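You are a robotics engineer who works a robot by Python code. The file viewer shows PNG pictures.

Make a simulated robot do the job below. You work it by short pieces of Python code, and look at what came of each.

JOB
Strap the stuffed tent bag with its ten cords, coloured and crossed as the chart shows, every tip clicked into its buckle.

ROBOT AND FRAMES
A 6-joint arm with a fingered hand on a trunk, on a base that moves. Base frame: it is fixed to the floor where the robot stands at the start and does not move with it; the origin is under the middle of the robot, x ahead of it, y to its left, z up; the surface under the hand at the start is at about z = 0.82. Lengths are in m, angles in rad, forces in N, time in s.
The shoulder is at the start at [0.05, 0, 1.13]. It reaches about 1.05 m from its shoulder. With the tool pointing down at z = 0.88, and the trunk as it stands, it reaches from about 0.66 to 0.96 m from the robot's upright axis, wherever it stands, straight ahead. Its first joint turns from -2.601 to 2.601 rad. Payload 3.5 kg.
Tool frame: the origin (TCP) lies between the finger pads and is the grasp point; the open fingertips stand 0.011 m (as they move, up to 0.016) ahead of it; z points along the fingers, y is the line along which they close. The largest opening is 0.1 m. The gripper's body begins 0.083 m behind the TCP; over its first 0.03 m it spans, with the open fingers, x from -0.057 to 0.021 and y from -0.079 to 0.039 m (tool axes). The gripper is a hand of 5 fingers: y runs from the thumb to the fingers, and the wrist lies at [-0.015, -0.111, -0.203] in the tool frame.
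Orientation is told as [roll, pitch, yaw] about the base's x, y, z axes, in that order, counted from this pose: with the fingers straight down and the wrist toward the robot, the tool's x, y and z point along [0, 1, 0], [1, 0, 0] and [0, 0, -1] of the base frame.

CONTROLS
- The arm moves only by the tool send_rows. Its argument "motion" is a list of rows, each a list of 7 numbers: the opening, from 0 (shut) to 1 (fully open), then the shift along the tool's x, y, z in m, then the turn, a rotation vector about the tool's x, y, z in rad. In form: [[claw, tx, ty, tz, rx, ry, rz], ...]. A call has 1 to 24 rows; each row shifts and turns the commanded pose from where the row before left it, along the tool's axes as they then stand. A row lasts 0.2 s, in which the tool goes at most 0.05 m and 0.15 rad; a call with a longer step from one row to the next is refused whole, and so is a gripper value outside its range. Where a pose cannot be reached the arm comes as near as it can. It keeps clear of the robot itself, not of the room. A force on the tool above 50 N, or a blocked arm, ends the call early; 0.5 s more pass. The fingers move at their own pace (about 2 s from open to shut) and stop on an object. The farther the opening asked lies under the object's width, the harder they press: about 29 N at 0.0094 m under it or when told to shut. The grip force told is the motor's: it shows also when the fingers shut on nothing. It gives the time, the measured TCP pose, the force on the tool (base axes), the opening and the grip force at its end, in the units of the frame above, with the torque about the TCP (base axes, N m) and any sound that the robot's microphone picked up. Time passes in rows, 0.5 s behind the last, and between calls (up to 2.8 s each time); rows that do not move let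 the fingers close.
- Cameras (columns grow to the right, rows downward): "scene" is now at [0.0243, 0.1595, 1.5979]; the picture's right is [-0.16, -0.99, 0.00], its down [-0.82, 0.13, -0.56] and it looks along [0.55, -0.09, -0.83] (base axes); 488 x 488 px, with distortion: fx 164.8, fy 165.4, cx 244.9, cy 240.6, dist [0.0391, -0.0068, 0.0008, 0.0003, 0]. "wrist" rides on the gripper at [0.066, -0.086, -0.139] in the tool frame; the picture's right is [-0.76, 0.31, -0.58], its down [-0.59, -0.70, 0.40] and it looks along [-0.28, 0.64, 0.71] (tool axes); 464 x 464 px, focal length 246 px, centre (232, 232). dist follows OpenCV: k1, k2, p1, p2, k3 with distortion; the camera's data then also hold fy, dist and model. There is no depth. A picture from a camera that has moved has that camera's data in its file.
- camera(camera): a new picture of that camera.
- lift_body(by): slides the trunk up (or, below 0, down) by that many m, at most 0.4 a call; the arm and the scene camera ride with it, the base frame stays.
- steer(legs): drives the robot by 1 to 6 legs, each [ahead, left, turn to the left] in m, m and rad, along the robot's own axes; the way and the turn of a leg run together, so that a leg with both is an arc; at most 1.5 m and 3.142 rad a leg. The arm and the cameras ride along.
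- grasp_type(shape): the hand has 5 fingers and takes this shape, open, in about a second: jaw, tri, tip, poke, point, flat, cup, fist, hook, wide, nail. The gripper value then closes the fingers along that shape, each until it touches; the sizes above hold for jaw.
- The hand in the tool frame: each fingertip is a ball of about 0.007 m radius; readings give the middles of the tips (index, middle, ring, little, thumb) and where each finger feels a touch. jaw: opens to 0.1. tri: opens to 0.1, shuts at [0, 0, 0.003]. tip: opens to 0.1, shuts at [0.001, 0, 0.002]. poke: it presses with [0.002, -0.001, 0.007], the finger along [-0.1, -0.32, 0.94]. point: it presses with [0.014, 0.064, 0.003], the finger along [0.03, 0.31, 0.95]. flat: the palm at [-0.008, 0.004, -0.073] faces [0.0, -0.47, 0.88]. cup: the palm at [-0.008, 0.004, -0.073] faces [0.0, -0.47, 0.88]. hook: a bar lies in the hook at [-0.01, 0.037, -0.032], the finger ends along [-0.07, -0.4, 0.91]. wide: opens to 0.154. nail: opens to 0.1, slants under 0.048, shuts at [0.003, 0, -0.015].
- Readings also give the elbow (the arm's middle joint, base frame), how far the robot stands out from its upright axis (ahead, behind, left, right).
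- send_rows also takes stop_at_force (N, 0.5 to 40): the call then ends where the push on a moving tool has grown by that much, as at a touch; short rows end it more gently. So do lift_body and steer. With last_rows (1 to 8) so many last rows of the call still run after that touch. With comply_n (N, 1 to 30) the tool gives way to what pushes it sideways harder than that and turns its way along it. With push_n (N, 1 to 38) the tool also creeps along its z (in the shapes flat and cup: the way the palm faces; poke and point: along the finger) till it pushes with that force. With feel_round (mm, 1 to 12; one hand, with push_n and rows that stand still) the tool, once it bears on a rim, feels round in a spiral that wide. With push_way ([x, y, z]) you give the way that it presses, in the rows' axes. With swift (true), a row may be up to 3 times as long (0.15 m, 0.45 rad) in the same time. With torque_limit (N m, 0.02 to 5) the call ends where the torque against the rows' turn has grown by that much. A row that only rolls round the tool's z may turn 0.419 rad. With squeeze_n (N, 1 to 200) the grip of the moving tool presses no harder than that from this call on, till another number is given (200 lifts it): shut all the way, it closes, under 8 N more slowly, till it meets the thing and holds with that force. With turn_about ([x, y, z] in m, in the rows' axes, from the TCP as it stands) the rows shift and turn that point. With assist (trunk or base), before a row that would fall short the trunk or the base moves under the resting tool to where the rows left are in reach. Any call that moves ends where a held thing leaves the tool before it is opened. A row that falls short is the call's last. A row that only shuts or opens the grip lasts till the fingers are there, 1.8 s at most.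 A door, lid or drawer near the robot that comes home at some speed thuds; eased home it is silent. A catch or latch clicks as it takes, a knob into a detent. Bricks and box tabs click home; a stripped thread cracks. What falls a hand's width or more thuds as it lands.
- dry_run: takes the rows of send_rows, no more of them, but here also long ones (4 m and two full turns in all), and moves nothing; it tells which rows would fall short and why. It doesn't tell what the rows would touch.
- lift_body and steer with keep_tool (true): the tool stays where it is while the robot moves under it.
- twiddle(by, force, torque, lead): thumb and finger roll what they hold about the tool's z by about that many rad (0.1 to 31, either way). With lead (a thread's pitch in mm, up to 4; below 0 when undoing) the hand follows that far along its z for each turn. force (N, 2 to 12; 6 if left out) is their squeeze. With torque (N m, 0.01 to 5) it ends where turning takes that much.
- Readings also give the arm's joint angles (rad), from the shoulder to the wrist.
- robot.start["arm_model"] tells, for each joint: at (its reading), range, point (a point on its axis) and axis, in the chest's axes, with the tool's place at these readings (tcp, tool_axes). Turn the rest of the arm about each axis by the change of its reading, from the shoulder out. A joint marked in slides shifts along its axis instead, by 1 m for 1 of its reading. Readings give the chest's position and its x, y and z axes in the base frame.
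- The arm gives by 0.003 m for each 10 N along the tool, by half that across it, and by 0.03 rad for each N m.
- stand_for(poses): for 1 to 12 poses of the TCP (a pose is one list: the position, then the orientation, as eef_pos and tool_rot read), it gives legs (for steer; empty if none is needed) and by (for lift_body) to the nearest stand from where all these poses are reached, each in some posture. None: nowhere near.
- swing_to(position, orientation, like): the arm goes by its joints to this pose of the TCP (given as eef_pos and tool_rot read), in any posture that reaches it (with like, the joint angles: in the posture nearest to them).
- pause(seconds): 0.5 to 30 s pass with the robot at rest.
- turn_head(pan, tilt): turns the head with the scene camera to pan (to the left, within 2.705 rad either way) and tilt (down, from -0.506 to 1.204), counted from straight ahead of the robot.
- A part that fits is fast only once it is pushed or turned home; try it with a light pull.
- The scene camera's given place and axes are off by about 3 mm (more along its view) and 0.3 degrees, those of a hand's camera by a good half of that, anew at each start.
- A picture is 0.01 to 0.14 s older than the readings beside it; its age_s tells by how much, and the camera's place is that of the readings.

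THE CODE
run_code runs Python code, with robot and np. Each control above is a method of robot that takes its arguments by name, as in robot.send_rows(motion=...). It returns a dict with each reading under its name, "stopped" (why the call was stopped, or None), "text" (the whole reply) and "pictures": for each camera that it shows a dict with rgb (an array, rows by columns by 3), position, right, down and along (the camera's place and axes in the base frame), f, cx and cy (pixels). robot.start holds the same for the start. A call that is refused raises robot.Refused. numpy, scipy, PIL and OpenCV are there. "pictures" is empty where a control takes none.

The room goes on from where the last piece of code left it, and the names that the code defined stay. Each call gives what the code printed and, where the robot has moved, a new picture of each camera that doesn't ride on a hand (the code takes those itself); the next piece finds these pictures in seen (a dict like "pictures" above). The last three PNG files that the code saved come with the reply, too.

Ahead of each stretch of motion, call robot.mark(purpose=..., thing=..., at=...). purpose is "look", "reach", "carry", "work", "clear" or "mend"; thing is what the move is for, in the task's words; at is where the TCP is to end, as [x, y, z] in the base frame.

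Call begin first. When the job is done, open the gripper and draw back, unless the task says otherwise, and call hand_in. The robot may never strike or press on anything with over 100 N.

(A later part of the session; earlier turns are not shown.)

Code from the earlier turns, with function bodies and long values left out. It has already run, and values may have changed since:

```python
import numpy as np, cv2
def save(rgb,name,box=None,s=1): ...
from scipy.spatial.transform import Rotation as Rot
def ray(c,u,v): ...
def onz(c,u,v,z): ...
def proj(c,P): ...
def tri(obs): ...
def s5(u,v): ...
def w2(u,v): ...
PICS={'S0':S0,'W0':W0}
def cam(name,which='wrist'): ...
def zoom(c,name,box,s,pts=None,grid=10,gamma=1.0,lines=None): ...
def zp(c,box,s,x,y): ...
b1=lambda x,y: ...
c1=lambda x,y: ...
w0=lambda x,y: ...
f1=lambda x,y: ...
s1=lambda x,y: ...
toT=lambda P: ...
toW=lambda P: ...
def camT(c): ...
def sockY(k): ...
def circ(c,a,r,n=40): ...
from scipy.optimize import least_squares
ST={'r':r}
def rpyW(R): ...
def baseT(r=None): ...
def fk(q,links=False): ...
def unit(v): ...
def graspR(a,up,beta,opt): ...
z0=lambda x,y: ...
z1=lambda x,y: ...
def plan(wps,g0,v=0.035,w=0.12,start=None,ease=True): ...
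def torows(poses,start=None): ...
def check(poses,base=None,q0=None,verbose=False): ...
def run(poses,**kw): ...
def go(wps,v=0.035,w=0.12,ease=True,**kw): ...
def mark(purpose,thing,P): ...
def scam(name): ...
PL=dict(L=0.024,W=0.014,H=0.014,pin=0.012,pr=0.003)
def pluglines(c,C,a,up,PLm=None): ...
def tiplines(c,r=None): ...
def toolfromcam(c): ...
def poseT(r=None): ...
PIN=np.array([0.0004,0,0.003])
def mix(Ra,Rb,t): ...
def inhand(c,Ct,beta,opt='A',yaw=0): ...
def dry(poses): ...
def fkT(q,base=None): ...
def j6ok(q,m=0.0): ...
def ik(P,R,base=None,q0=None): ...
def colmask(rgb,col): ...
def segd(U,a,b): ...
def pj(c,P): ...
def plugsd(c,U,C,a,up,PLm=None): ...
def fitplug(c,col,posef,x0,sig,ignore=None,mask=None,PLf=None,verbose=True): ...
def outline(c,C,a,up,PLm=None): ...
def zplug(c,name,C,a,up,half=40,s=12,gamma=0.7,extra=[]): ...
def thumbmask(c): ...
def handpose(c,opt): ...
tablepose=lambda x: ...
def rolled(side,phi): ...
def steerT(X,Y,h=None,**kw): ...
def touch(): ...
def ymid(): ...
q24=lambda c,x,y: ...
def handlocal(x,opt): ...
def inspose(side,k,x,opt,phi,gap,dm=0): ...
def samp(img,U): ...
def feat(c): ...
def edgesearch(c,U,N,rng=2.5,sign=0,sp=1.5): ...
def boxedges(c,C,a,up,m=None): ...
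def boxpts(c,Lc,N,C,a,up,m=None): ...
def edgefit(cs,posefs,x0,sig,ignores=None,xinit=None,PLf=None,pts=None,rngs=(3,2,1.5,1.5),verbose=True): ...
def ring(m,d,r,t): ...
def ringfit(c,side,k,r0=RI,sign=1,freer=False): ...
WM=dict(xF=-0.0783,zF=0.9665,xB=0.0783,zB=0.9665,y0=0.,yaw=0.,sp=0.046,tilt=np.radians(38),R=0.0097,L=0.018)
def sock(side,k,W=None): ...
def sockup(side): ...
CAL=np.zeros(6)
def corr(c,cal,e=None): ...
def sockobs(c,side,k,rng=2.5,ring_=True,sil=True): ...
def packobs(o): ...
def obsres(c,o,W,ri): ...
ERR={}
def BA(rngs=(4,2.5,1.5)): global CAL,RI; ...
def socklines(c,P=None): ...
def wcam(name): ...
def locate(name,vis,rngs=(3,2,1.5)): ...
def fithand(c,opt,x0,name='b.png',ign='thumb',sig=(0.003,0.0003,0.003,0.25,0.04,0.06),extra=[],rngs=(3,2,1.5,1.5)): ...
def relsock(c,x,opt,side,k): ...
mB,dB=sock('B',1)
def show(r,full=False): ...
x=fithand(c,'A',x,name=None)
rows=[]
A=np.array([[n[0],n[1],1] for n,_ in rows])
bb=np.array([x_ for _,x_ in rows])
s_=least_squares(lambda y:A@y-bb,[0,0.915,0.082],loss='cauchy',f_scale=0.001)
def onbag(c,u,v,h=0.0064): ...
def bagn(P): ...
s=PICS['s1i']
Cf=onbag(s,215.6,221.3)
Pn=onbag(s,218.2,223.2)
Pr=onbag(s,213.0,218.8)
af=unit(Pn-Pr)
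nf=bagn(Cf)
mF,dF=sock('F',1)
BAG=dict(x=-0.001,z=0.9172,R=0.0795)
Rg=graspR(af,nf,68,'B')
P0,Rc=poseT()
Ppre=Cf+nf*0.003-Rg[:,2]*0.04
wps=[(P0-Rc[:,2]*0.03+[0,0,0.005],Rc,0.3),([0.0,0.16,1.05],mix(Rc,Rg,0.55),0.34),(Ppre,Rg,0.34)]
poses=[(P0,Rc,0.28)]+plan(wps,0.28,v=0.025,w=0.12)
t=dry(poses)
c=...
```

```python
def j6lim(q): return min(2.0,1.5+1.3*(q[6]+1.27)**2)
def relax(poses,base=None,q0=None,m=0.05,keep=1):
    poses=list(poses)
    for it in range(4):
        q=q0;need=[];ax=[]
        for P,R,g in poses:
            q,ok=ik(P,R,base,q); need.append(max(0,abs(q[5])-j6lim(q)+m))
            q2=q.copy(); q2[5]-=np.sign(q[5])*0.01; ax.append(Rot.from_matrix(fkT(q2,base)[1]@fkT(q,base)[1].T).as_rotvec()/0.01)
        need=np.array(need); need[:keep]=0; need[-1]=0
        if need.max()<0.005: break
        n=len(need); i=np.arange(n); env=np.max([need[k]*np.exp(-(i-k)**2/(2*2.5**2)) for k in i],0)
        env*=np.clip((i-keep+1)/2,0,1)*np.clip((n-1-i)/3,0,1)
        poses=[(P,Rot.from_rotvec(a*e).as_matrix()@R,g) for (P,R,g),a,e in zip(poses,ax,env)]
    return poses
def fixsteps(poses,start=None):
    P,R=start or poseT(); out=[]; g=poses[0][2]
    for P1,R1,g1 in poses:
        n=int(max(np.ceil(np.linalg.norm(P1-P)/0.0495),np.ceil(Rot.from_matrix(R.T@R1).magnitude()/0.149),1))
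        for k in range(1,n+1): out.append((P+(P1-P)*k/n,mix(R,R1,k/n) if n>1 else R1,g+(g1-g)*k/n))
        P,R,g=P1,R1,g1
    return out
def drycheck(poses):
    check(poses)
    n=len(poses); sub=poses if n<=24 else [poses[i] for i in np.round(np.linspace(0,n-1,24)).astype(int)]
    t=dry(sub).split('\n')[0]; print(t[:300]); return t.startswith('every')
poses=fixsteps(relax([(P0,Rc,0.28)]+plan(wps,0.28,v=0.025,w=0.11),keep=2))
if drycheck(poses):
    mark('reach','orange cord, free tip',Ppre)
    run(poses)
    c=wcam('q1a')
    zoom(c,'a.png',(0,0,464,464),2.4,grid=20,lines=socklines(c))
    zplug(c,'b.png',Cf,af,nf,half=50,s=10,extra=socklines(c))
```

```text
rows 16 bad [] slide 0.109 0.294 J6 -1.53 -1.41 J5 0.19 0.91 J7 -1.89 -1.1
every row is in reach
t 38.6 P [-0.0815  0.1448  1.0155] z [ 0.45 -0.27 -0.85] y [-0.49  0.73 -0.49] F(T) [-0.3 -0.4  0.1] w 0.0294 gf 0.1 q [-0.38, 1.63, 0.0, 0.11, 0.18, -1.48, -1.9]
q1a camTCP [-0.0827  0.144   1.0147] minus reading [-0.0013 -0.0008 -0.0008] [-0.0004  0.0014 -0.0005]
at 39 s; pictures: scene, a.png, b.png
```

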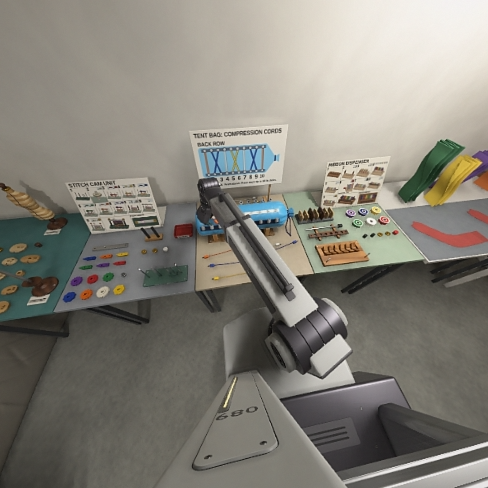

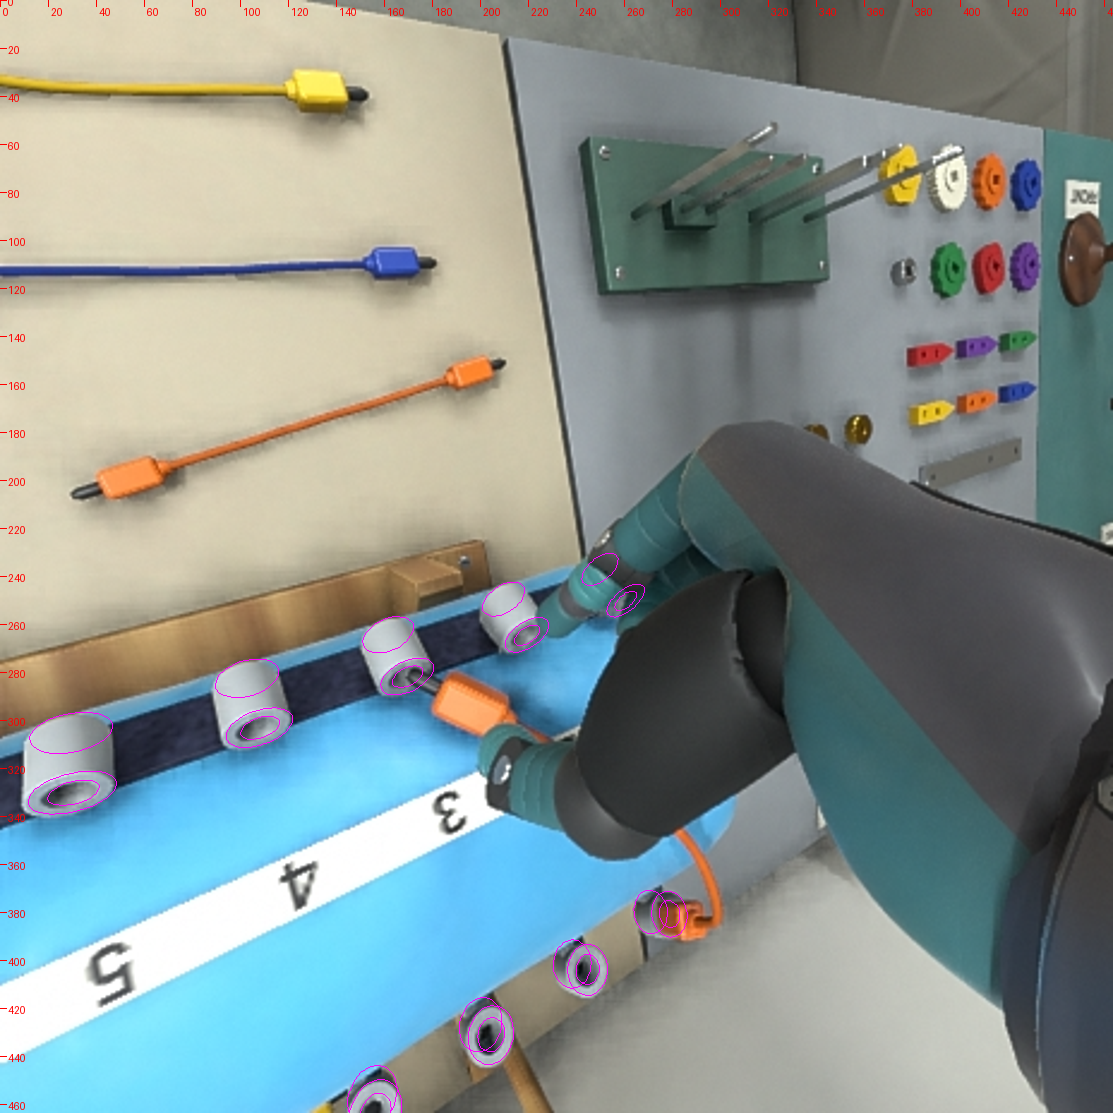

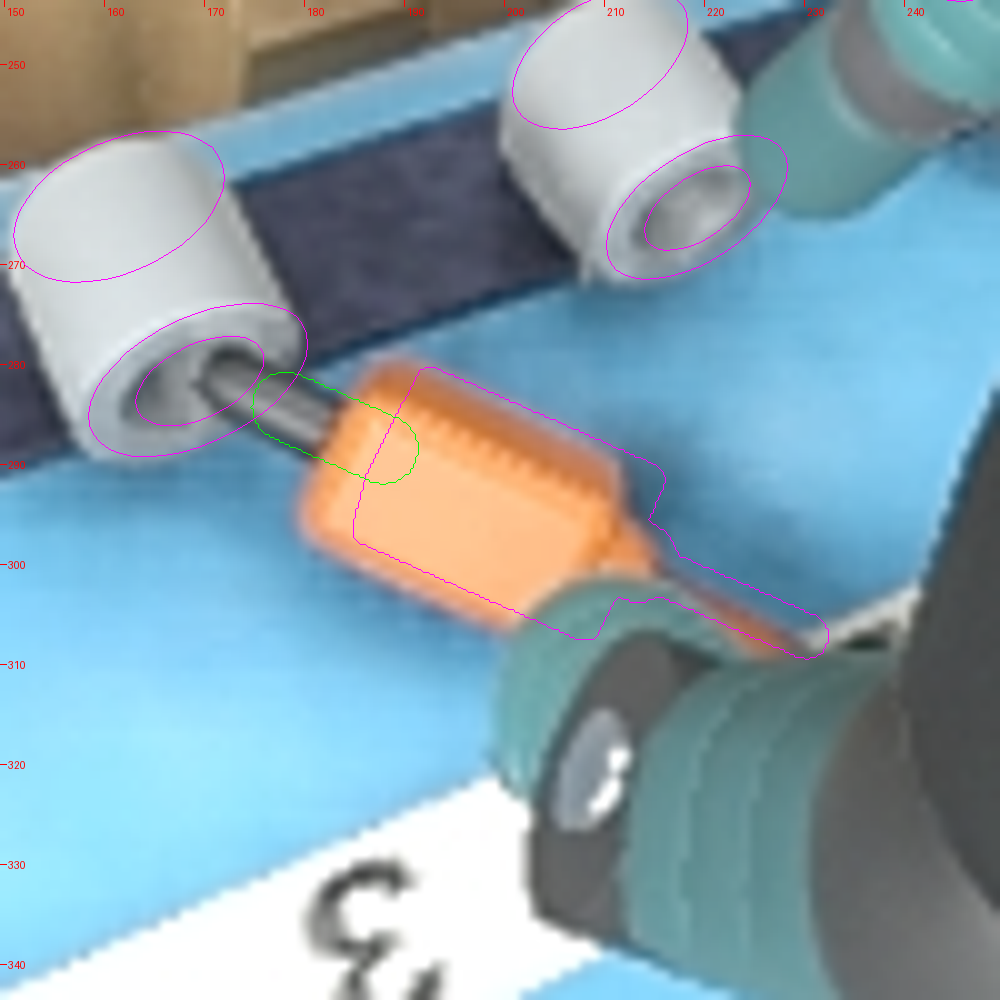

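```python
def pinedges(c,C,a,up,m=None):
    m=m or PL; a=unit(a); s0,s1_=m['L']/2+0.002,m['L']/2+m['pin']-0.0045
    uv,z=pj(c,[C+a*s0,C+a*s1_]); d=uv[1]-uv[0]; n=int(np.linalg.norm(d)); d=unit(d); nn=np.array([d[1],-d[0]])
    S=[];N=[];Rr=[]
    for t in (np.arange(n)+.5)/max(n,1):
        for sg in(-1,1): S.append(s0+(s1_-s0)*t);N.append(nn*sg);Rr.append(m['pr'])
    for k in range(2): S.append(m['L']/2+m['pin']-0.0012);N.append(d);Rr.append(0.0012)
    return np.array(S),np.array(N),np.array(Rr)
def pinpts(c,S,N,Rr,C,a,up):
    uv,z=pj(c,C+np.outer(S,unit(a))); return uv+N*(Rr*c['f']/z)[:,None]
def edgefit(cs,posefs,x0,sig,ignores=None,xinit=None,PLf=None,pts=None,rngs=(3,2,1.5,1.5),verbose=True,pin=True):
    if isinstance(cs,dict): cs=[cs];posefs=[posefs];ignores=[ignores]
    ignores=ignores or [None]*len(cs)
    x0=np.array(x0,float);sig=np.array(sig,float);x=x0.copy() if xinit is None else np.array(xinit,float)
    def okpx(U,ig):
        k=(U.min(1)>3)&(U.max(1)<460)
        if ig is not None: k&=~ig[np.clip(np.round(U[:,1]).astype(int),0,463),np.clip(np.round(U[:,0]).astype(int),0,463)]
        return k
    for rng in rngs:
        data=[]
        for c,pf,ig in zip(cs,posefs,ignores):
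            m=PLf(x) if PLf else None; ps=pf(x); Lc,N=boxedges(c,*ps,m); U=boxpts(c,Lc,N,*ps,m)
            b,n,cd,pn=plugsd(c,U,*ps,m); keep=(np.minimum(n,cd)>1.5)&(pn>1.0)&okpx(U,ig)
            off,st=edgesearch(c,U,N,rng); keep&=st>0.5
            S,Np,Rr=pinedges(c,*ps,m); Up=pinpts(c,S,Np,Rr,*ps); kp=(plugsd(c,Up,*ps,m)[0]>1.5)&okpx(Up,ig)&pin
            offp,stp=edgesearch(c,Up,Np,min(rng,2),sign=1); kp&=stp>0.5
            data.append((c,pf,Lc[keep],N[keep],(U+N*off[:,None])[keep],S[kp],Np[kp],Rr[kp],(Up+Np*offp[:,None])[kp]))
        def f(y):
            xx=x0+y*sig; m=PLf(xx) if PLf else None; e=[]
            for c,pf,Lc,N,E,S,Np,Rr,Ep in data:
                ps=pf(xx)
                if len(Lc): e.append(((boxpts(c,Lc,N,*ps,m)-E)*N).sum(1)/0.45)
                if len(S): e.append(((pinpts(c,S,Np,Rr,*ps)-Ep)*Np).sum(1)/0.45)
            e=np.concatenate(e); e=np.sign(e)*np.sqrt(np.log1p(e**2))
            return np.r_[e,y,pts(xx) if pts else []]
        s=least_squares(f,(x-x0)/sig); x=x0+s.x*sig
    cov=np.linalg.inv(s.jac.T@s.jac); ST['E']=[np.r_[d[4],d[8]] for d in data]; ST['cost']=s.cost
    if verbose: print('efit',x,'+-',np.sqrt(np.diag(cov))*sig,'cost',round(s.cost,1),'n',sum(len(e) for e in ST['E']))
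    return x
def bagpose(x):
    """x: polar angle (toward +X), Y, height, heading(from +tangent X toward +Y), pitch up, roll"""
    n=np.array([np.sin(x[0]),0,np.cos(x[0])]); t=np.array([np.cos(x[0]),0,-np.sin(x[0])])
    C=np.array([BAG['x'],x[1],BAG['z']])+n*(BAG['R']+x[2]); h=t*np.cos(x[3])+np.array([0,1,0])*np.sin(x[3])
    a=h*np.cos(x[4])+n*np.sin(x[4]); up=n*np.cos(x[4])-h*np.sin(x[4]); return C,a,Rot.from_rotvec(a*x[5]).apply(up)
def baginit(c,cen,nose,h=0.0075):
    C=onbag(c,*cen,h); n=bagn(C); o,d=ray(c,*nose); Pn=o+d*((C-o)@n)/(d@n); a=unit(Pn-C); th=np.arctan2(n[0],n[2]); t=np.array([np.cos(th),0,-np.sin(th)])
    return np.array([th,C[1],h,np.arctan2(a[1],a@t),0,0])
def fitbag(c,cen,nose,h=0.0075,hs=0.002,name='b.png',ign=None,rolls=(-0.5,-0.17,0.17,0.5),pts=None):
    x0=baginit(c,cen,nose,h); best=[]
    ig=thumbmask(c) if ign is None else ign
    for ro in rolls:
        xi=x0.copy(); xi[5]=ro
        x=edgefit(c,bagpose,x0,[0.1,0.01,hs,0.3,0.2,0.8],ig,xinit=xi,verbose=False,pts=pts); best.append((ST['cost']/len(ST['E'][0]),x))
        print(' roll0',ro,'->',x,round(ST['cost'],1),len(ST['E'][0]))
    x=min(best,key=lambda t:t[0])[1]; x=edgefit(c,bagpose,x0,[0.1,0.01,hs,0.3,0.2,0.8],ig,xinit=x,rngs=(1.5,),pts=pts)
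    C,a,up=bagpose(x); print('C',C,'a',a,'up',up,'deg',np.degrees(x[[0,3,4,5]]).round(1),'h',x[2].round(4))
    uv,_=pj(c,C);u,v=np.round(uv[0]).astype(int)
    zoom(c,name,(u-40,v-40,u+40,v+40),12,pts=ST['E'][0],lines=outline(c,C,a,up)+pluglines(c,C,a,up)[:6],gamma=0.8)
    return x
c=locate('q1a',['F2','F4','F5','B2','B3'])
xb=fitbag(c,(195.5,294),(168.5,280.5))
```

```text
locate [ 0.0002  0.0009 -0.0007  0.0008  0.0007 -0.0005] n 201 med 0.21
 roll0 -0.5 -> [-0.7892  0.1316  0.0107 -2.427   0.0593 -1.0486] 7.2 61
 roll0 -0.17 -> [-0.7895  0.1317  0.0104 -2.4609 -0.0145  0.499 ] 6.4 61
 roll0 0.17 -> [-0.7894  0.1317  0.0104 -2.4608 -0.0142  0.4991] 6.4 61
 roll0 0.5 -> [-0.7893  0.1317  0.0105 -2.4616 -0.0158  0.5003] 6.5 61
efit [-0.7893  0.1317  0.0105 -2.4617 -0.0163  0.5002] +- [0.0064 0.0004 0.0015 0.0382 0.0825 0.1037] cost 6.5 n 61
C [-0.0649  0.1317  0.9806] a [-0.5361 -0.6286 -0.5634] up [-0.843  0.364  0.396] deg [ -45.2 -141.    -0.9   28.7] h 0.0105
at 39 s; pictures: b.png
```

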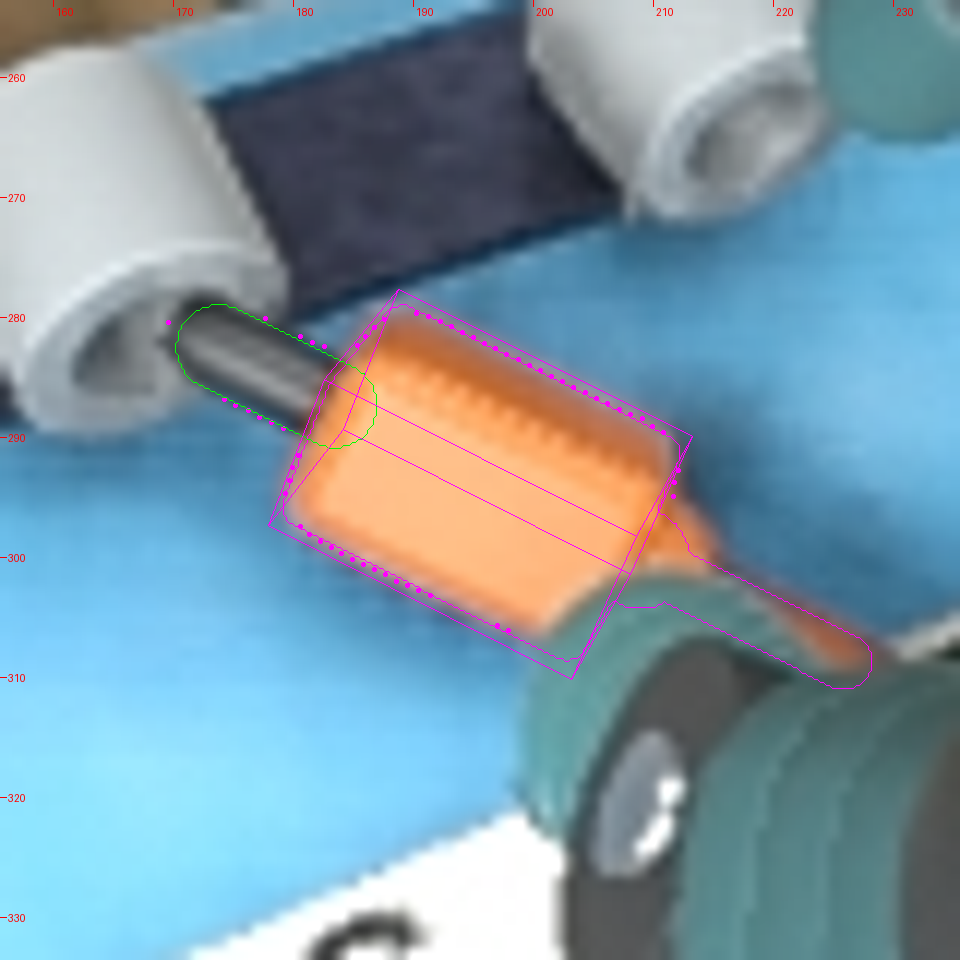

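```python
def inneredges(c,C,a,up,m=None):
    m=m or PL; a=unit(a);up=unit(up-a*np.dot(up,a));s=np.cross(up,a); B=np.stack([a,s,up]); hs=np.array([m['L'],m['W'],m['H']])/2-m['rr']
    v=B@unit(c['position']-C); out=[];Ns=[]
    for i,j,k in((1,2,0),):
        if min(abs(v[i]),abs(v[j]))<0.22: continue
        p0=np.zeros(3);p0[i]=np.sign(v[i])*(hs[i]+m['rr']*0.707);p0[j]=np.sign(v[j])*(hs[j]+m['rr']*0.707);p1=p0.copy();p0[k]=-hs[k]*.85;p1[k]=hs[k]*.85
        uv,_=pj(c,C+np.array([p0,p1])@B); d=uv[1]-uv[0]; n=max(2,int(np.linalg.norm(d)*0.6)); d=unit(d)
        for t in (np.arange(n)+.5)/n: out.append(p0+(p1-p0)*t);Ns.append([d[1],-d[0]])
    return np.array(out).reshape(-1,3),np.array(Ns).reshape(-1,2)
def locpts(c,Lp,C,a,up):
    a=unit(a);up=unit(up-a*np.dot(up,a)); return pj(c,C+Lp@np.stack([a,np.cross(up,a),up]))[0]
def edgefit(cs,posefs,x0,sig,ignores=None,xinit=None,PLf=None,pts=None,rngs=(3,2,1.5,1.5),verbose=True,pin=True,inner=True):
    if isinstance(cs,dict): cs=[cs];posefs=[posefs];ignores=[ignores]
    ignores=ignores or [None]*len(cs)
    x0=np.array(x0,float);sig=np.array(sig,float);x=x0.copy() if xinit is None else np.array(xinit,float)
    def okpx(U,ig):
        k=(U.min(1)>3)&(U.max(1)<460)
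        if ig is not None: k&=~ig[np.clip(np.round(U[:,1]).astype(int),0,463),np.clip(np.round(U[:,0]).astype(int),0,463)]
        return k
    for rng in rngs:
        data=[]
        for c,pf,ig in zip(cs,posefs,ignores):
            m=PLf(x) if PLf else None; ps=pf(x); Lc,N=boxedges(c,*ps,m); U=boxpts(c,Lc,N,*ps,m)
            b,n,cd,pn=plugsd(c,U,*ps,m); keep=(np.minimum(n,cd)>1.5)&(pn>1.0)&okpx(U,ig)
            off,st=edgesearch(c,U,N,rng); keep&=st>0.5
            S,Np,Rr=pinedges(c,*ps,m); Up=pinpts(c,S,Np,Rr,*ps); kp=(plugsd(c,Up,*ps,m)[0]>1.5)&okpx(Up,ig)&pin
            offp,stp=edgesearch(c,Up,Np,min(rng,2),sign=1); kp&=stp>0.5
            Li,Ni=inneredges(c,*ps,m)
            if len(Li) and inner:
                Ui=locpts(c,Li,*ps); offi,sti=edgesearch(c,Ui,Ni,min(rng+0.5,2.5)); ki=(sti>0.35)&okpx(Ui,ig); Ei=(Ui+Ni*offi[:,None])[ki]; Li=Li[ki];Ni=Ni[ki]
            else: Li=np.zeros((0,3));Ei=np.zeros((0,2))
            data.append((c,pf,Lc[keep],N[keep],(U+N*off[:,None])[keep],S[kp],Np[kp],Rr[kp],(Up+Np*offp[:,None])[kp],Li,Ni,Ei))
        def f(y):
            xx=x0+y*sig; m=PLf(xx) if PLf else None; e=[]
            for c,pf,Lc,N,E,S,Np,Rr,Ep,Li,Ni,Ei in data:
                ps=pf(xx)
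                if len(Lc): e.append(((boxpts(c,Lc,N,*ps,m)-E)*N).sum(1)/0.45)
                if len(S): e.append(((pinpts(c,S,Np,Rr,*ps)-Ep)*Np).sum(1)/0.45)
                if len(Li): e.append(((locpts(c,Li,*ps)-Ei)*Ni).sum(1)/0.9)
            e=np.concatenate(e); e=np.sign(e)*np.sqrt(np.log1p(e**2))
            return np.r_[e,y,pts(xx) if pts else []]
        s=least_squares(f,(x-x0)/sig); x=x0+s.x*sig
    cov=np.linalg.inv(s.jac.T@s.jac); ST['E']=[np.r_[d[4],d[8],d[11]] for d in data]; ST['cost']=s.cost
    if verbose: print('efit',x,'+-',np.sqrt(np.diag(cov))*sig,'cost',round(s.cost,1),'n',sum(len(e) for e in ST['E']))
    return x
PL['pin']=0.0125; PL['pr']=0.0028; NOSE=PL['L']/2+0.012
xb=fitbag(c,(195.5,294),(168.5,280.5),rolls=(-0.75,-0.45,-0.15,0.15,0.45,0.75))
```

```text
roll0 -0.75 -> [-0.783   0.1313  0.0121 -2.4396 -0.0025 -0.9244] 9.0 74
 roll0 -0.45 -> [-0.783   0.1313  0.0121 -2.4399 -0.0024 -0.9238] 9.0 74
 roll0 -0.15 -> [-0.7915  0.1317  0.0099 -2.4408  0.0241  0.2764] 7.4 64
 roll0 0.15 -> [-0.7918  0.1317  0.0099 -2.4411  0.0236  0.2855] 7.6 64
 roll0 0.45 -> [-0.7831  0.1313  0.0121 -2.4392 -0.0015  0.6451] 8.6 74
 roll0 0.75 -> [-0.7832  0.1313  0.0121 -2.4391 -0.0011  0.6454] 8.6 74
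efit [-0.7917  0.1317  0.0099 -2.4409  0.0241  0.2833] +- [0.007  0.0004 0.0015 0.0266 0.0571 0.1348] cost 7.6 n 64
C [-0.0646  0.1317  0.98  ] a [-0.5541 -0.6445 -0.5268] up [-0.7971  0.2286  0.5588] deg [ -45.4 -139.9    1.4   16.2] h 0.0099
at 39 s; pictures: b.png
```

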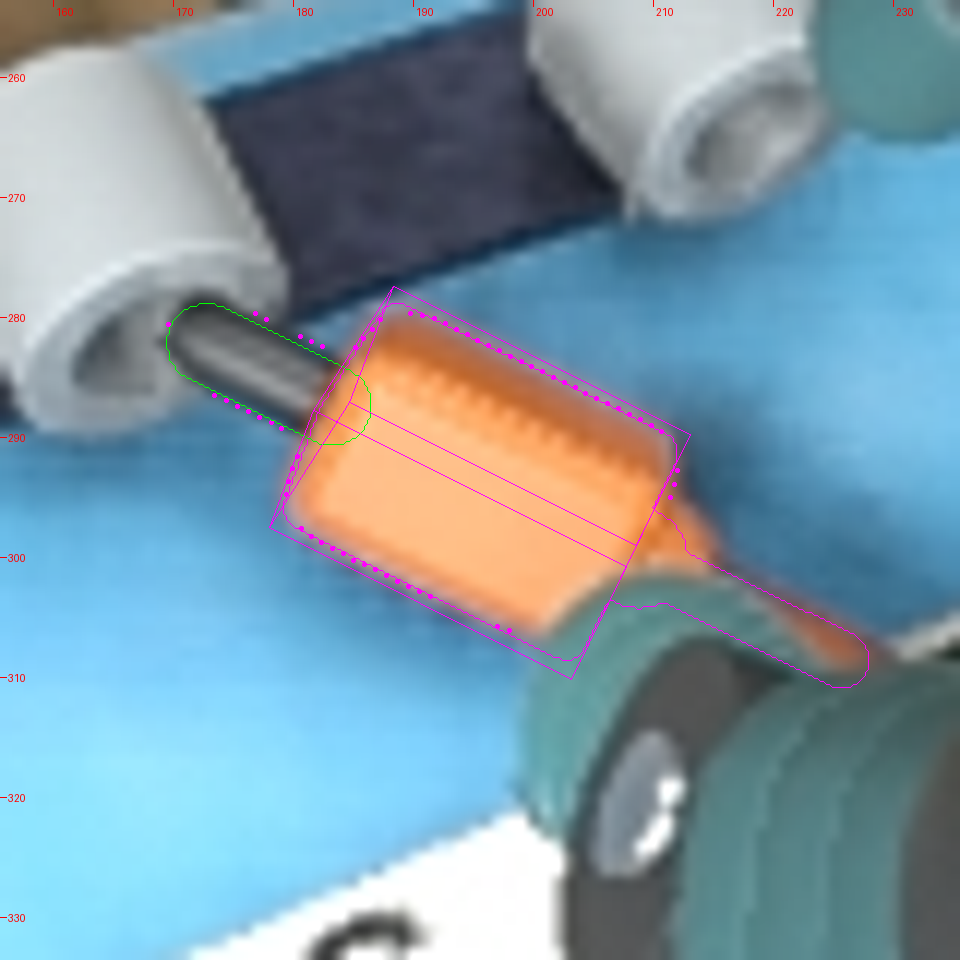

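```python
def fitbag(c,cen,nose,h=0.008,hs=0.002,name='b.png',ign=None,rolls=(-0.7,-0.42,-0.14,0.14,0.42,0.7),pts=None,pitch=0.2):
    x0=baginit(c,cen,nose,h); best=[]; sig=[0.1,0.01,hs,0.3,pitch,1.5]
    ig=thumbmask(c) if ign is None else ign
    for ro in rolls:
        xi=x0.copy(); xi[5]=ro
        x=edgefit(c,bagpose,x0,sig,ig,xinit=xi,verbose=False,pts=pts); x[5]=(x[5]+np.pi/4)%(np.pi/2)-np.pi/4; best.append((ST['cost']-0.4*len(ST['E'][0]),x))
        print(' roll0',ro,'->',x,round(ST['cost'],1),len(ST['E'][0]))
    x=min(best,key=lambda t:t[0])[1]; x=edgefit(c,bagpose,x0,sig,ig,xinit=x,rngs=(1.5,),pts=pts)
    C,a,up=bagpose(x); print('C',C,'a',a,'up',up,'deg',np.degrees(x[[0,3,4,5]]).round(1),'h',x[2].round(4))
    uv,_=pj(c,C);u,v=np.round(uv[0]).astype(int)
    zoom(c,name,(u-40,v-40,u+40,v+40),12,pts=ST['E'][0],lines=outline(c,C,a,up),gamma=0.8)
    return x
xb=fitbag(c,(195.5,294),(168.5,280.5),rolls=(0.6,))
print(ST['r']['fingertips'])
SEATED={('B',1)}
def cyld(P,m,d,L,R):
    t=(P-m)@d; r=np.linalg.norm(P-m-t*d); a=max(-t,t-L); b=r-R
    return np.hypot(max(a,0),max(b,0)) if max(a,b)>0 else max(a,b)
def envd(P,skip=()):
    out=[(np.hypot(P[0]-BAG['x'],P[2]-BAG['z'])-BAG['R']-0.001 if -0.29<P[1]<0.26 else 1,'bag'),(P[2]-0.82,'table')]
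    for side in 'FB':
        for k in range(1,11):
            if abs(P[1]-sockY(k))>0.05: continue
            m,d=sock(side,k); out.append((cyld(P,m,d,WM['L'],WM['R']),side+str(k)))
            if (side,k) in SEATED and (side,k) not in skip: out.append((cyld(P,m-d*0.027,d,0.027,0.008),'plug'+side+str(k)))
    return min(out)
def fingerballs(w):
    yi=w/2+0.0078; yt=-(w/2+0.0086)
    return [('index',np.array([0.0005,yi-0.001,0.0055]),0.0068),('index2',np.array([0.001,yi+0.004,-0.008]),0.008),('index3',np.array([0.002,yi+0.011,-0.025]),0.009),
            ('thumb',np.array([0,yt-0.0005,0.004]),0.0088),('thumb2',np.array([0,yt-0.008,-0.008]),0.0098),('thumb3',np.array([0,yt-0.02,-0.026]),0.012)]
def clear(P,R,w,skip=()):
    o=[]
    for n,q,r_ in fingerballs(w):
        d,what=envd(P+R@q,skip); o.append((round(float(d-r_),4),n,what))
    return sorted(o)[:3]
def bagrasp(xb,beta,opt,roll,back=0.003,lift=0.001,side=0.0):
    x=np.array(xb); C,a,_=bagpose(x); x[5]=np.radians(roll); _,_,up=bagpose(x); R=graspR(a,up,beta,opt)
    return C-a*back+up*lift+R[:,1]*side-R@PIN,R
for roll in(0,10,20,28):
    for back in(0.002,0.005):
        P,R=bagrasp(xb,68,'B',roll,back,side=-0.001); print(roll,back,clear(P,R,0.024),ik(P,R)[1])
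```

```text
roll0 0.6 -> [-0.782   0.1313  0.0124 -2.4406 -0.0042  0.6477] 7.9 74
efit [-0.7823  0.1313  0.0123 -2.4405 -0.0037  0.6477] +- [0.005  0.0003 0.0011 0.019  0.0428 0.0227] cost 8.0 n 74
C [-0.0657  0.1313  0.9823] a [-0.5394 -0.6451 -0.5412] up [-0.8398  0.4592  0.2897] deg [ -44.8 -139.8   -0.2   37.1] h 0.0123
[[0.0006, 0.0235, 0.0039], [-0.0094, -0.012, -0.0322], [-0.023, -0.0169, -0.0411], [-0.0321, -0.0162, -0.049], [0.0001, -0.0235, 0.0032]]
0 0.002 [(0.0007, 'index2', 'F2'), (0.0015, 'index', 'F2'), (0.0038, 'thumb', 'bag')] True
0 0.005 [(0.0022, 'index', 'F2'), (0.0025, 'index2', 'F2'), (0.0042, 'thumb', 'bag')] True
10 0.002 [(-0.0016, 'index2', 'F2'), (0.0008, 'index', 'bag'), (0.0042, 'index3', 'F2')] True
10 0.005 [(0.0006, 'index', 'bag'), (0.0006, 'index2', 'F2'), (0.0056, 'index3', 'F2')] True
20 0.002 [(-0.003, 'index2', 'F2'), (-0.0022, 'index', 'bag'), (-0.0015, 'index3', 'F2')] True
20 0.005 [(-0.0024, 'index', 'bag'), (-0.0007, 'index2', 'F2'), (0.0002, 'index3', 'F2')] True
28 0.002 [(-0.0056, 'index3', 'F2'), (-0.0045, 'index', 'bag'), (-0.0037, 'index2', 'F2')] True
28 0.005 [(-0.0047, 'index', 'bag'), (-0.0034, 'index3', 'F2'), (-0.0015, 'index2', 'F2')] True
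at 39 s; pictures: b.png
```

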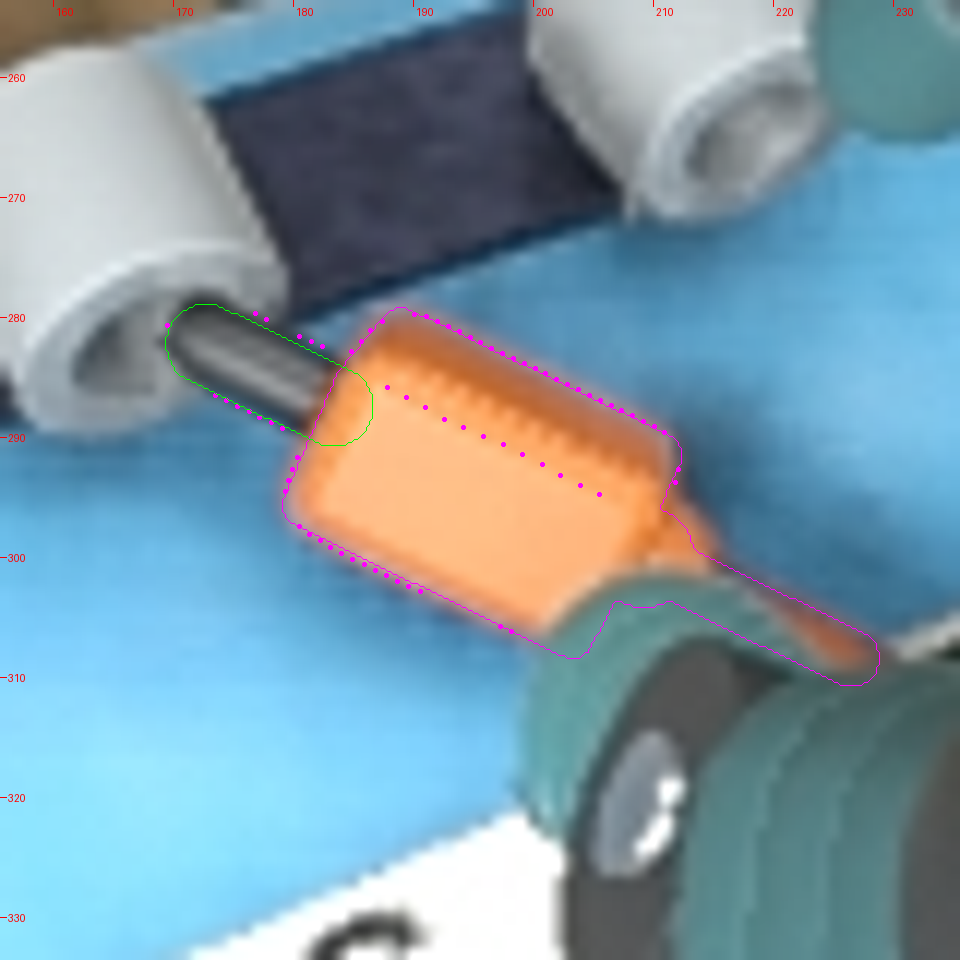

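```python
xb[2]=0.0112
Pt,Rt=bagrasp(xb,68,'B',-12,0.003,0.002); print(clear(Pt,Rt,0.026))
poses=plan([(Pt-Rt[:,2]*0.018,Rt,0.28),(Pt,Rt,0.27)],ST['g'],v=0.005,w=0.05,ease=False)
if drycheck(poses):
    mark('reach','orange cord, free tip',Pt)
    run(poses,stop_at_force=3)
    print(ST['r']['fingertips'])
    c=wcam('q1b'); c=locate('q1b',['F4','B2','B3']); print('to target',Rt.T@(Pt-c['tool'][0]))
    zplug(c,'b.png',*bagpose(xb),half=50,s=10,extra=socklines(c)+tiplines(c))
```

```text
[(-0.0008, 'thumb', 'bag'), (0.0004, 'index', 'F2'), (0.0045, 'index2', 'F2')]
rows 8 bad [] slide 0.114 0.138 J6 -1.56 -1.5 J5 0.23 0.39 J7 -2.06 -1.93
every row is in reach
  >> touch: [[0.0016, 0.026, 0.0089], -, -, -, [-0.0047, -0.0225, 0.0114]]
t 40.7 P [-0.0643  0.1335  0.9879] z [ 0.35 -0.09 -0.93] y [-0.59  0.75 -0.3 ] F(T) [-0.8 -0.9 -0.2] w 0.0256 gf 0.1 q [-0.27, 1.58, 0.0, 0.14, 0.39, -1.54, -2.06]
[[0.0007, 0.0194, 0.004], [-0.0094, -0.012, -0.0322], [-0.023, -0.0169, -0.0411], [-0.0321, -0.0162, -0.049], [0.0001, -0.0208, 0.0036]]
q1b camTCP [-0.0646  0.1344  0.9884] minus reading [-0.0003  0.0009  0.0005] [-0.002   0.0014 -0.001 ]
locate [-0.0006  0.0002 -0.0007 -0.0003  0.001   0.0008] n 105 med 0.27
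to target [ 0.0007 -0.001   0.0002]
at 41 s; pictures: scene, b.png
```

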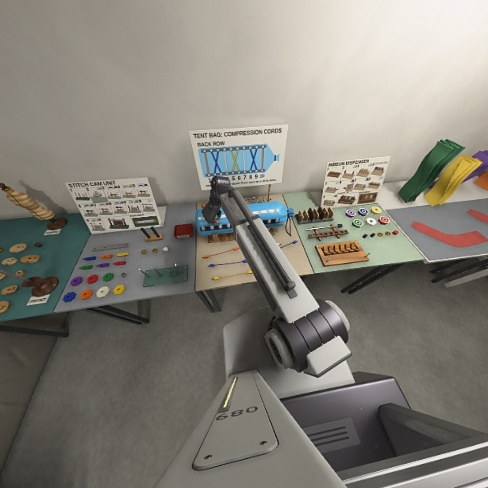

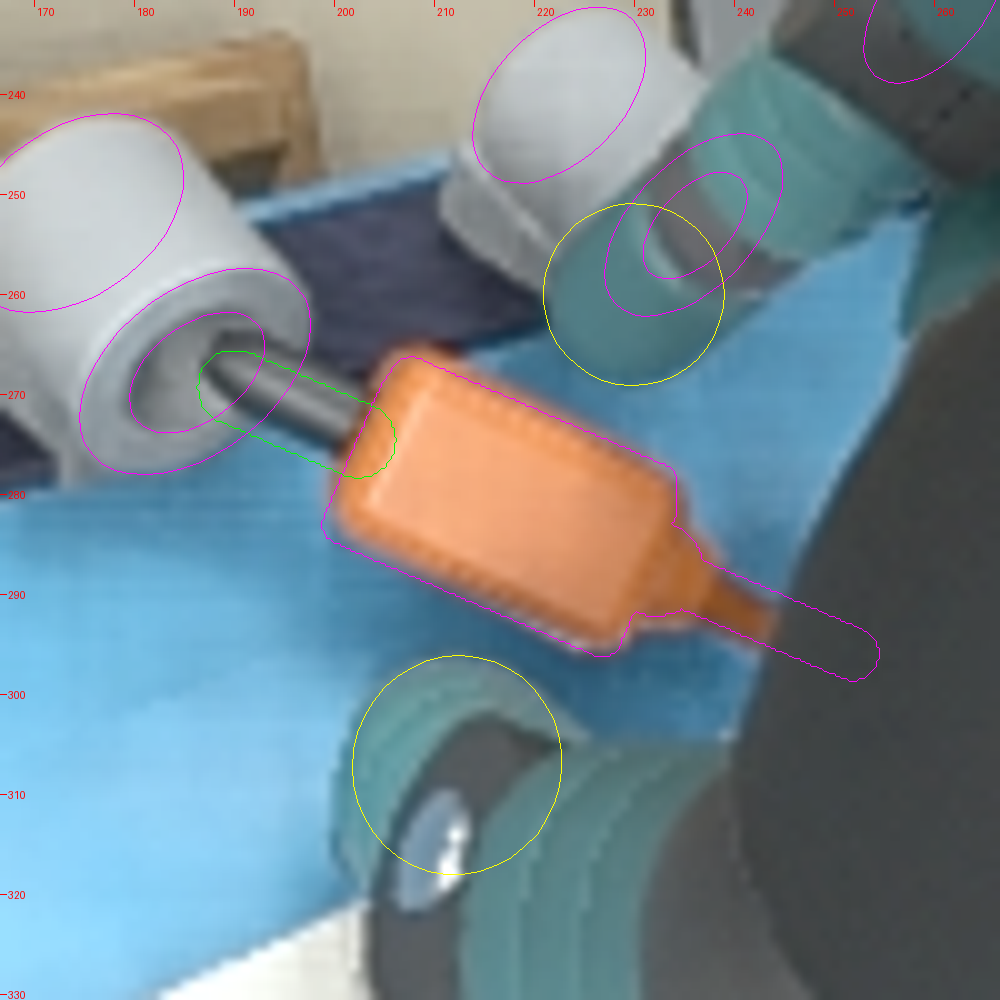

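```python
ca,cb=PICS['q1a'],PICS['q1b']
x2=edgefit([ca,cb],[bagpose,bagpose],xb,[0.1,0.01,0.004,0.3,0.2,0.5],[thumbmask(ca),thumbmask(cb)],inner=False); print(np.degrees(x2[3:]))
P,R=cb['tool']; C,a,up=bagpose(x2); print('in tool',R.T@(C-P),R.T@a,R.T@up)
r=robot.send_rows(motion=[[0,0,0,0,0,0,0]],squeeze_n=200); ST['g']=0; show(r)
c=wcam('q1c'); print(r['fingertips'])
zoom(c,'b.png',(170,230,270,330),10,gamma=0.8)
```

```text
efit [-0.7844  0.1315  0.0116 -2.3691  0.1537  0.6391] +- [0.0013 0.0001 0.0002 0.0143 0.0204 0.0125] cost 12.2 n 136
[-135.7399    8.8077   36.6175]
in tool [ 0.0032 -0.0006  0.0058] [ 0.9756 -0.0371  0.2165] [ 0.1692  0.7553 -0.6331]
  >> mean force: [0.04, -0.2, 0.07]
t 41.8 P [-0.0641  0.1336  0.9876] z [ 0.35 -0.09 -0.93] y [-0.59  0.75 -0.3 ] F(T) [ 0.1 -0.3 -0.1] w 0.0185 gf 0.1 q [-0.27, 1.58, 0.0, 0.14, 0.39, -1.54, -2.06]
q1c camTCP [-0.0643  0.1345  0.9882] minus reading [-0.0003  0.0008  0.0006] [-0.002   0.0012 -0.0009]
[[0.0011, 0.0166, 0.0046], [-0.0094, -0.012, -0.0322], [-0.023, -0.0169, -0.0411], [-0.0321, -0.0162, -0.049], [0.0002, -0.0169, 0.0027]]
at 42 s; pictures: scene, b.png
```

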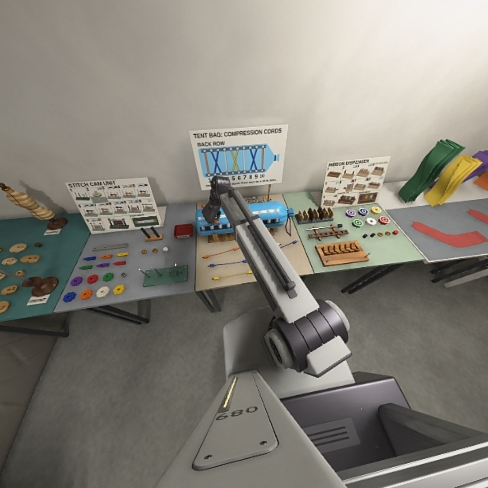

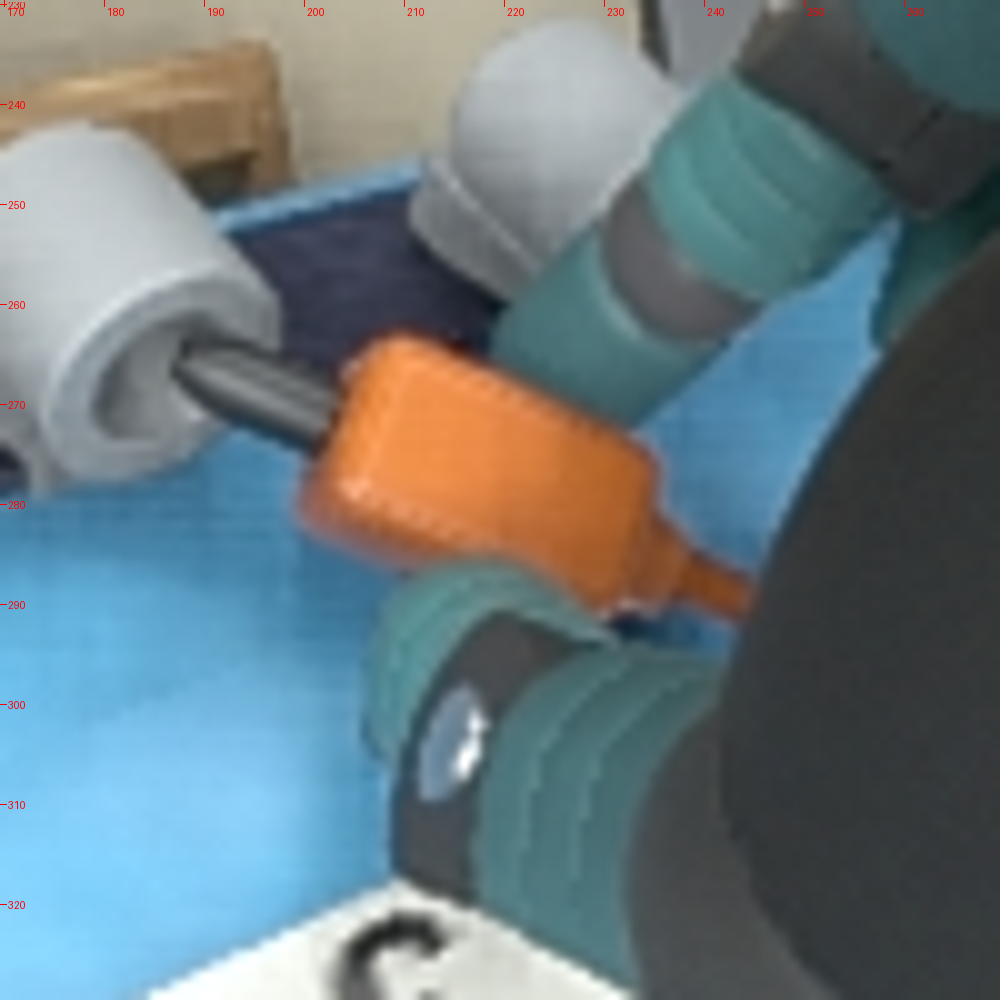

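```python
r=robot.send_rows(motion=[[0,0,0,0,0,0,0]]*4); show(r)
c=wcam('q1d'); print(r['fingertips'])
zoom(c,'b.png',(170,230,270,330),10,gamma=0.8)
```

```text
>> mean force: [0.16, -0.01, -0.19]
  >> touch: [[0.0015, 0.0089, 0.0028], -, -, -, [-0.0004, -0.0047, 0.001]]
t 43.4 P [-0.0641  0.1336  0.9876] z [ 0.35 -0.09 -0.93] y [-0.59  0.75 -0.3 ] F(T) [0.3 0.1 0.5] w 0.0075 gf 28.9 q [-0.27, 1.58, 0.0, 0.14, 0.39, -1.54, -2.06]
q1d camTCP [-0.0643  0.1345  0.9882] minus reading [-0.0003  0.0008  0.0006] [-0.002   0.0013 -0.001 ]
[[0.002, 0.0116, 0.0028], [-0.0076, -0.0164, -0.0472], [-0.0227, -0.0201, -0.0537], [-0.0318, -0.0165, -0.0618], [-0.0003, -0.0102, 0.0017]]
at 43 s; pictures: scene, b.png
```

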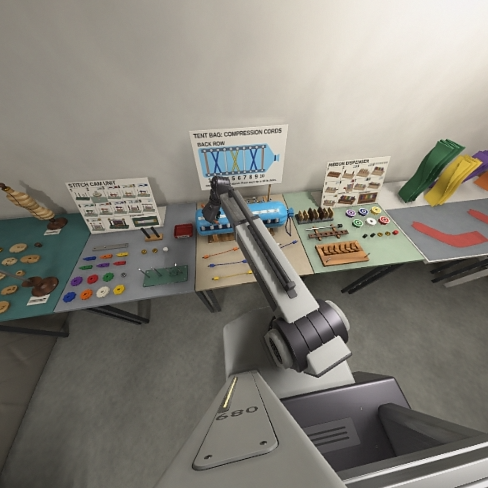

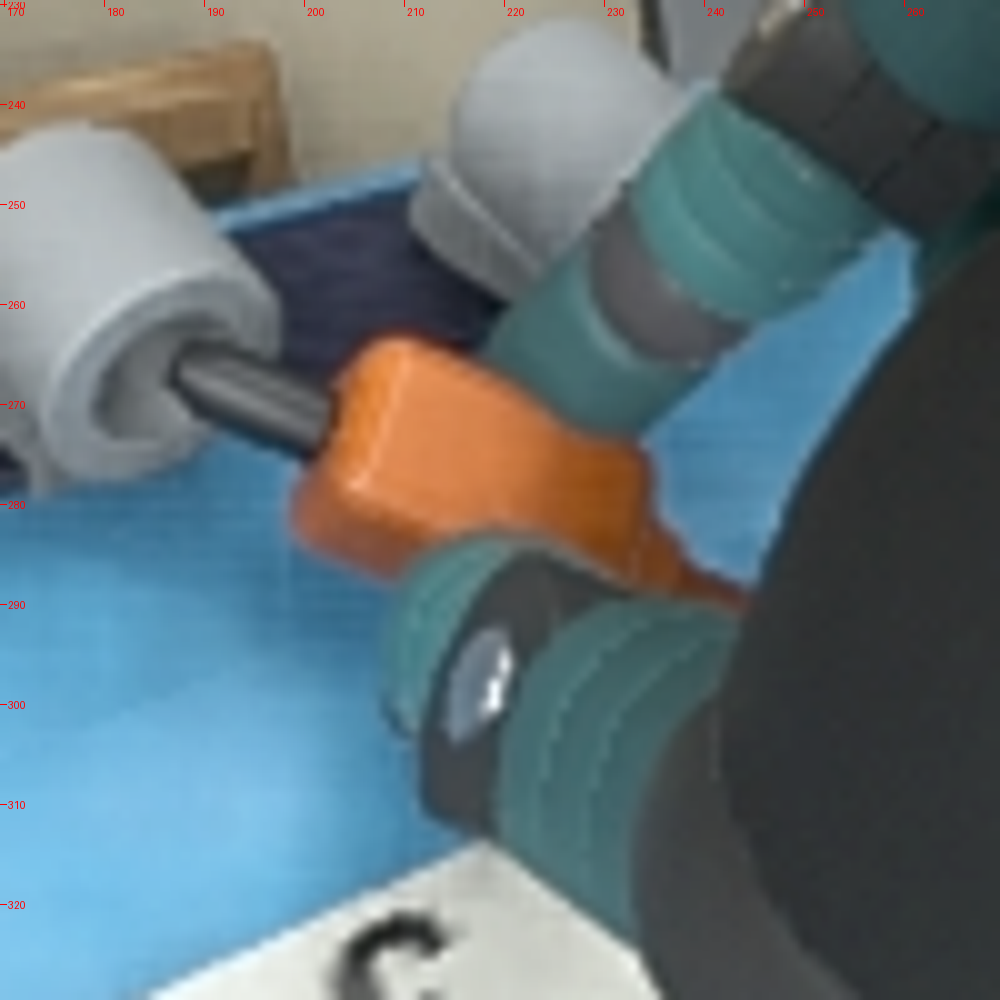

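```python
c=locate('q1d',['F4','B2','B3'])
XH=fithand(c,'B',[0.003,0.002,0.005,1.25,0,0],name='a.png',sig=(0.003,0.0003,0.003,0.25,0.08,0.15))
mF,dF=sock('F',1); nF=sockup('F')
Pi,Ri=inspose('F',1,XH,'B',0,0.005); P0,Rc=poseT(); C,a,up=handpose(c,'B')(XH)
wps=[(P0-a*0.008+nF*0.004-dF*0.004,mix(Rc,Ri,0.08),0),((P0+Pi)/2-dF*0.010+nF*0.008,mix(Rc,Ri,0.65),0),(Pi-dF*0.005,Ri,0),(Pi,Ri,0)]
poses=fixsteps(relax(plan(wps,0,v=0.012,w=0.09)))
Cl,al,_=handlocal(XH,'B')
print([ (round(envd(P+R@(Cl+al*NOSE))[0],3),clear(P,R,0.008)[0][0]) for P,R,g in poses])
if drycheck(poses):
    mark('carry','orange cord, free tip',Pi)
    run(poses)
    c=wcam('q1e'); c=locate('q1e',['F2','F3','F4'])
    XH=fithand(c,'B',XH,extra=socklines(c),sig=(0.003,0.0003,0.003,0.25,0.08,0.15)); relsock(c,XH,'B','F',1)
    zoom(c,'c.png',(0,0,464,464),2.4,grid=20,lines=socklines(c))
```

```text
locate [-0.0006  0.0003 -0.0008 -0.0002  0.001   0.0008] n 105 med 0.3
efit [0.003  0.0018 0.0088 1.3239 0.0498 0.0142] +- [0.0002 0.0003 0.0005 0.0587 0.0349 0.0814] cost 22.1 n 54
angles [75.854   2.8515  0.8125] nose(tool) [0.0258 0.0006 0.0145]
[(np.float64(0.003), 0.0032), (np.float64(0.008), 0.0072), (np.float64(0.014), 0.0104), (np.float64(0.014), 0.0134), (np.float64(0.01), 0.0158), (np.float64(0.009), 0.0175), (np.float64(0.008), 0.0183), (np.float64(0.01), 0.0181), (np.float64(0.013), 0.0172), (np.float64(0.01), 0.0162), (np.float64(0.01), 0.0156), (np.float64(0.005), 0.0139)]
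rows 12 bad [] slide 0.02 0.136 J6 -1.52 -0.67 J5 0.41 0.65 J7 -2.03 -1.74
every row is in reach
  >> touch: [[0.0012, 0.0082, 0.0035], -, -, -, [0.0009, -0.0054, 0.0011]]
t 46.1 P [-0.0652  0.2039  1.0023] z [ 0.66  0.03 -0.75] y [0.02 1.   0.05] F(T) [ 0.8 -0.6 -1. ] w 0.0074 gf 28.7 q [-0.36, 1.47, 0.0, 0.02, 0.66, -0.67, -1.76]
q1e camTCP [-0.0659  0.204   1.0035] minus reading [-0.0007  0.      0.0012] [-0.0012 -0.0002 -0.0003]
locate [ 0.0002  0.0004 -0.0002  0.0003  0.      0.0001] n 62 med 0.26
efit [ 0.0029  0.0013  0.0082  1.3191  0.055  -0.0327] +- [0.0002 0.0003 0.0005 0.0497 0.029  0.0404] cost 11.7 n 62
angles [75.576   3.1539 -1.8738] nose(tool) [0.0257 0.     0.014 ]
nose: depth -0.0054 radial 0.0005 lateral(Y) -0.0005; axis err radial -0.4 lateral -0.0 deg
at 46 s; pictures: scene, a.png, b.png, c.png
```

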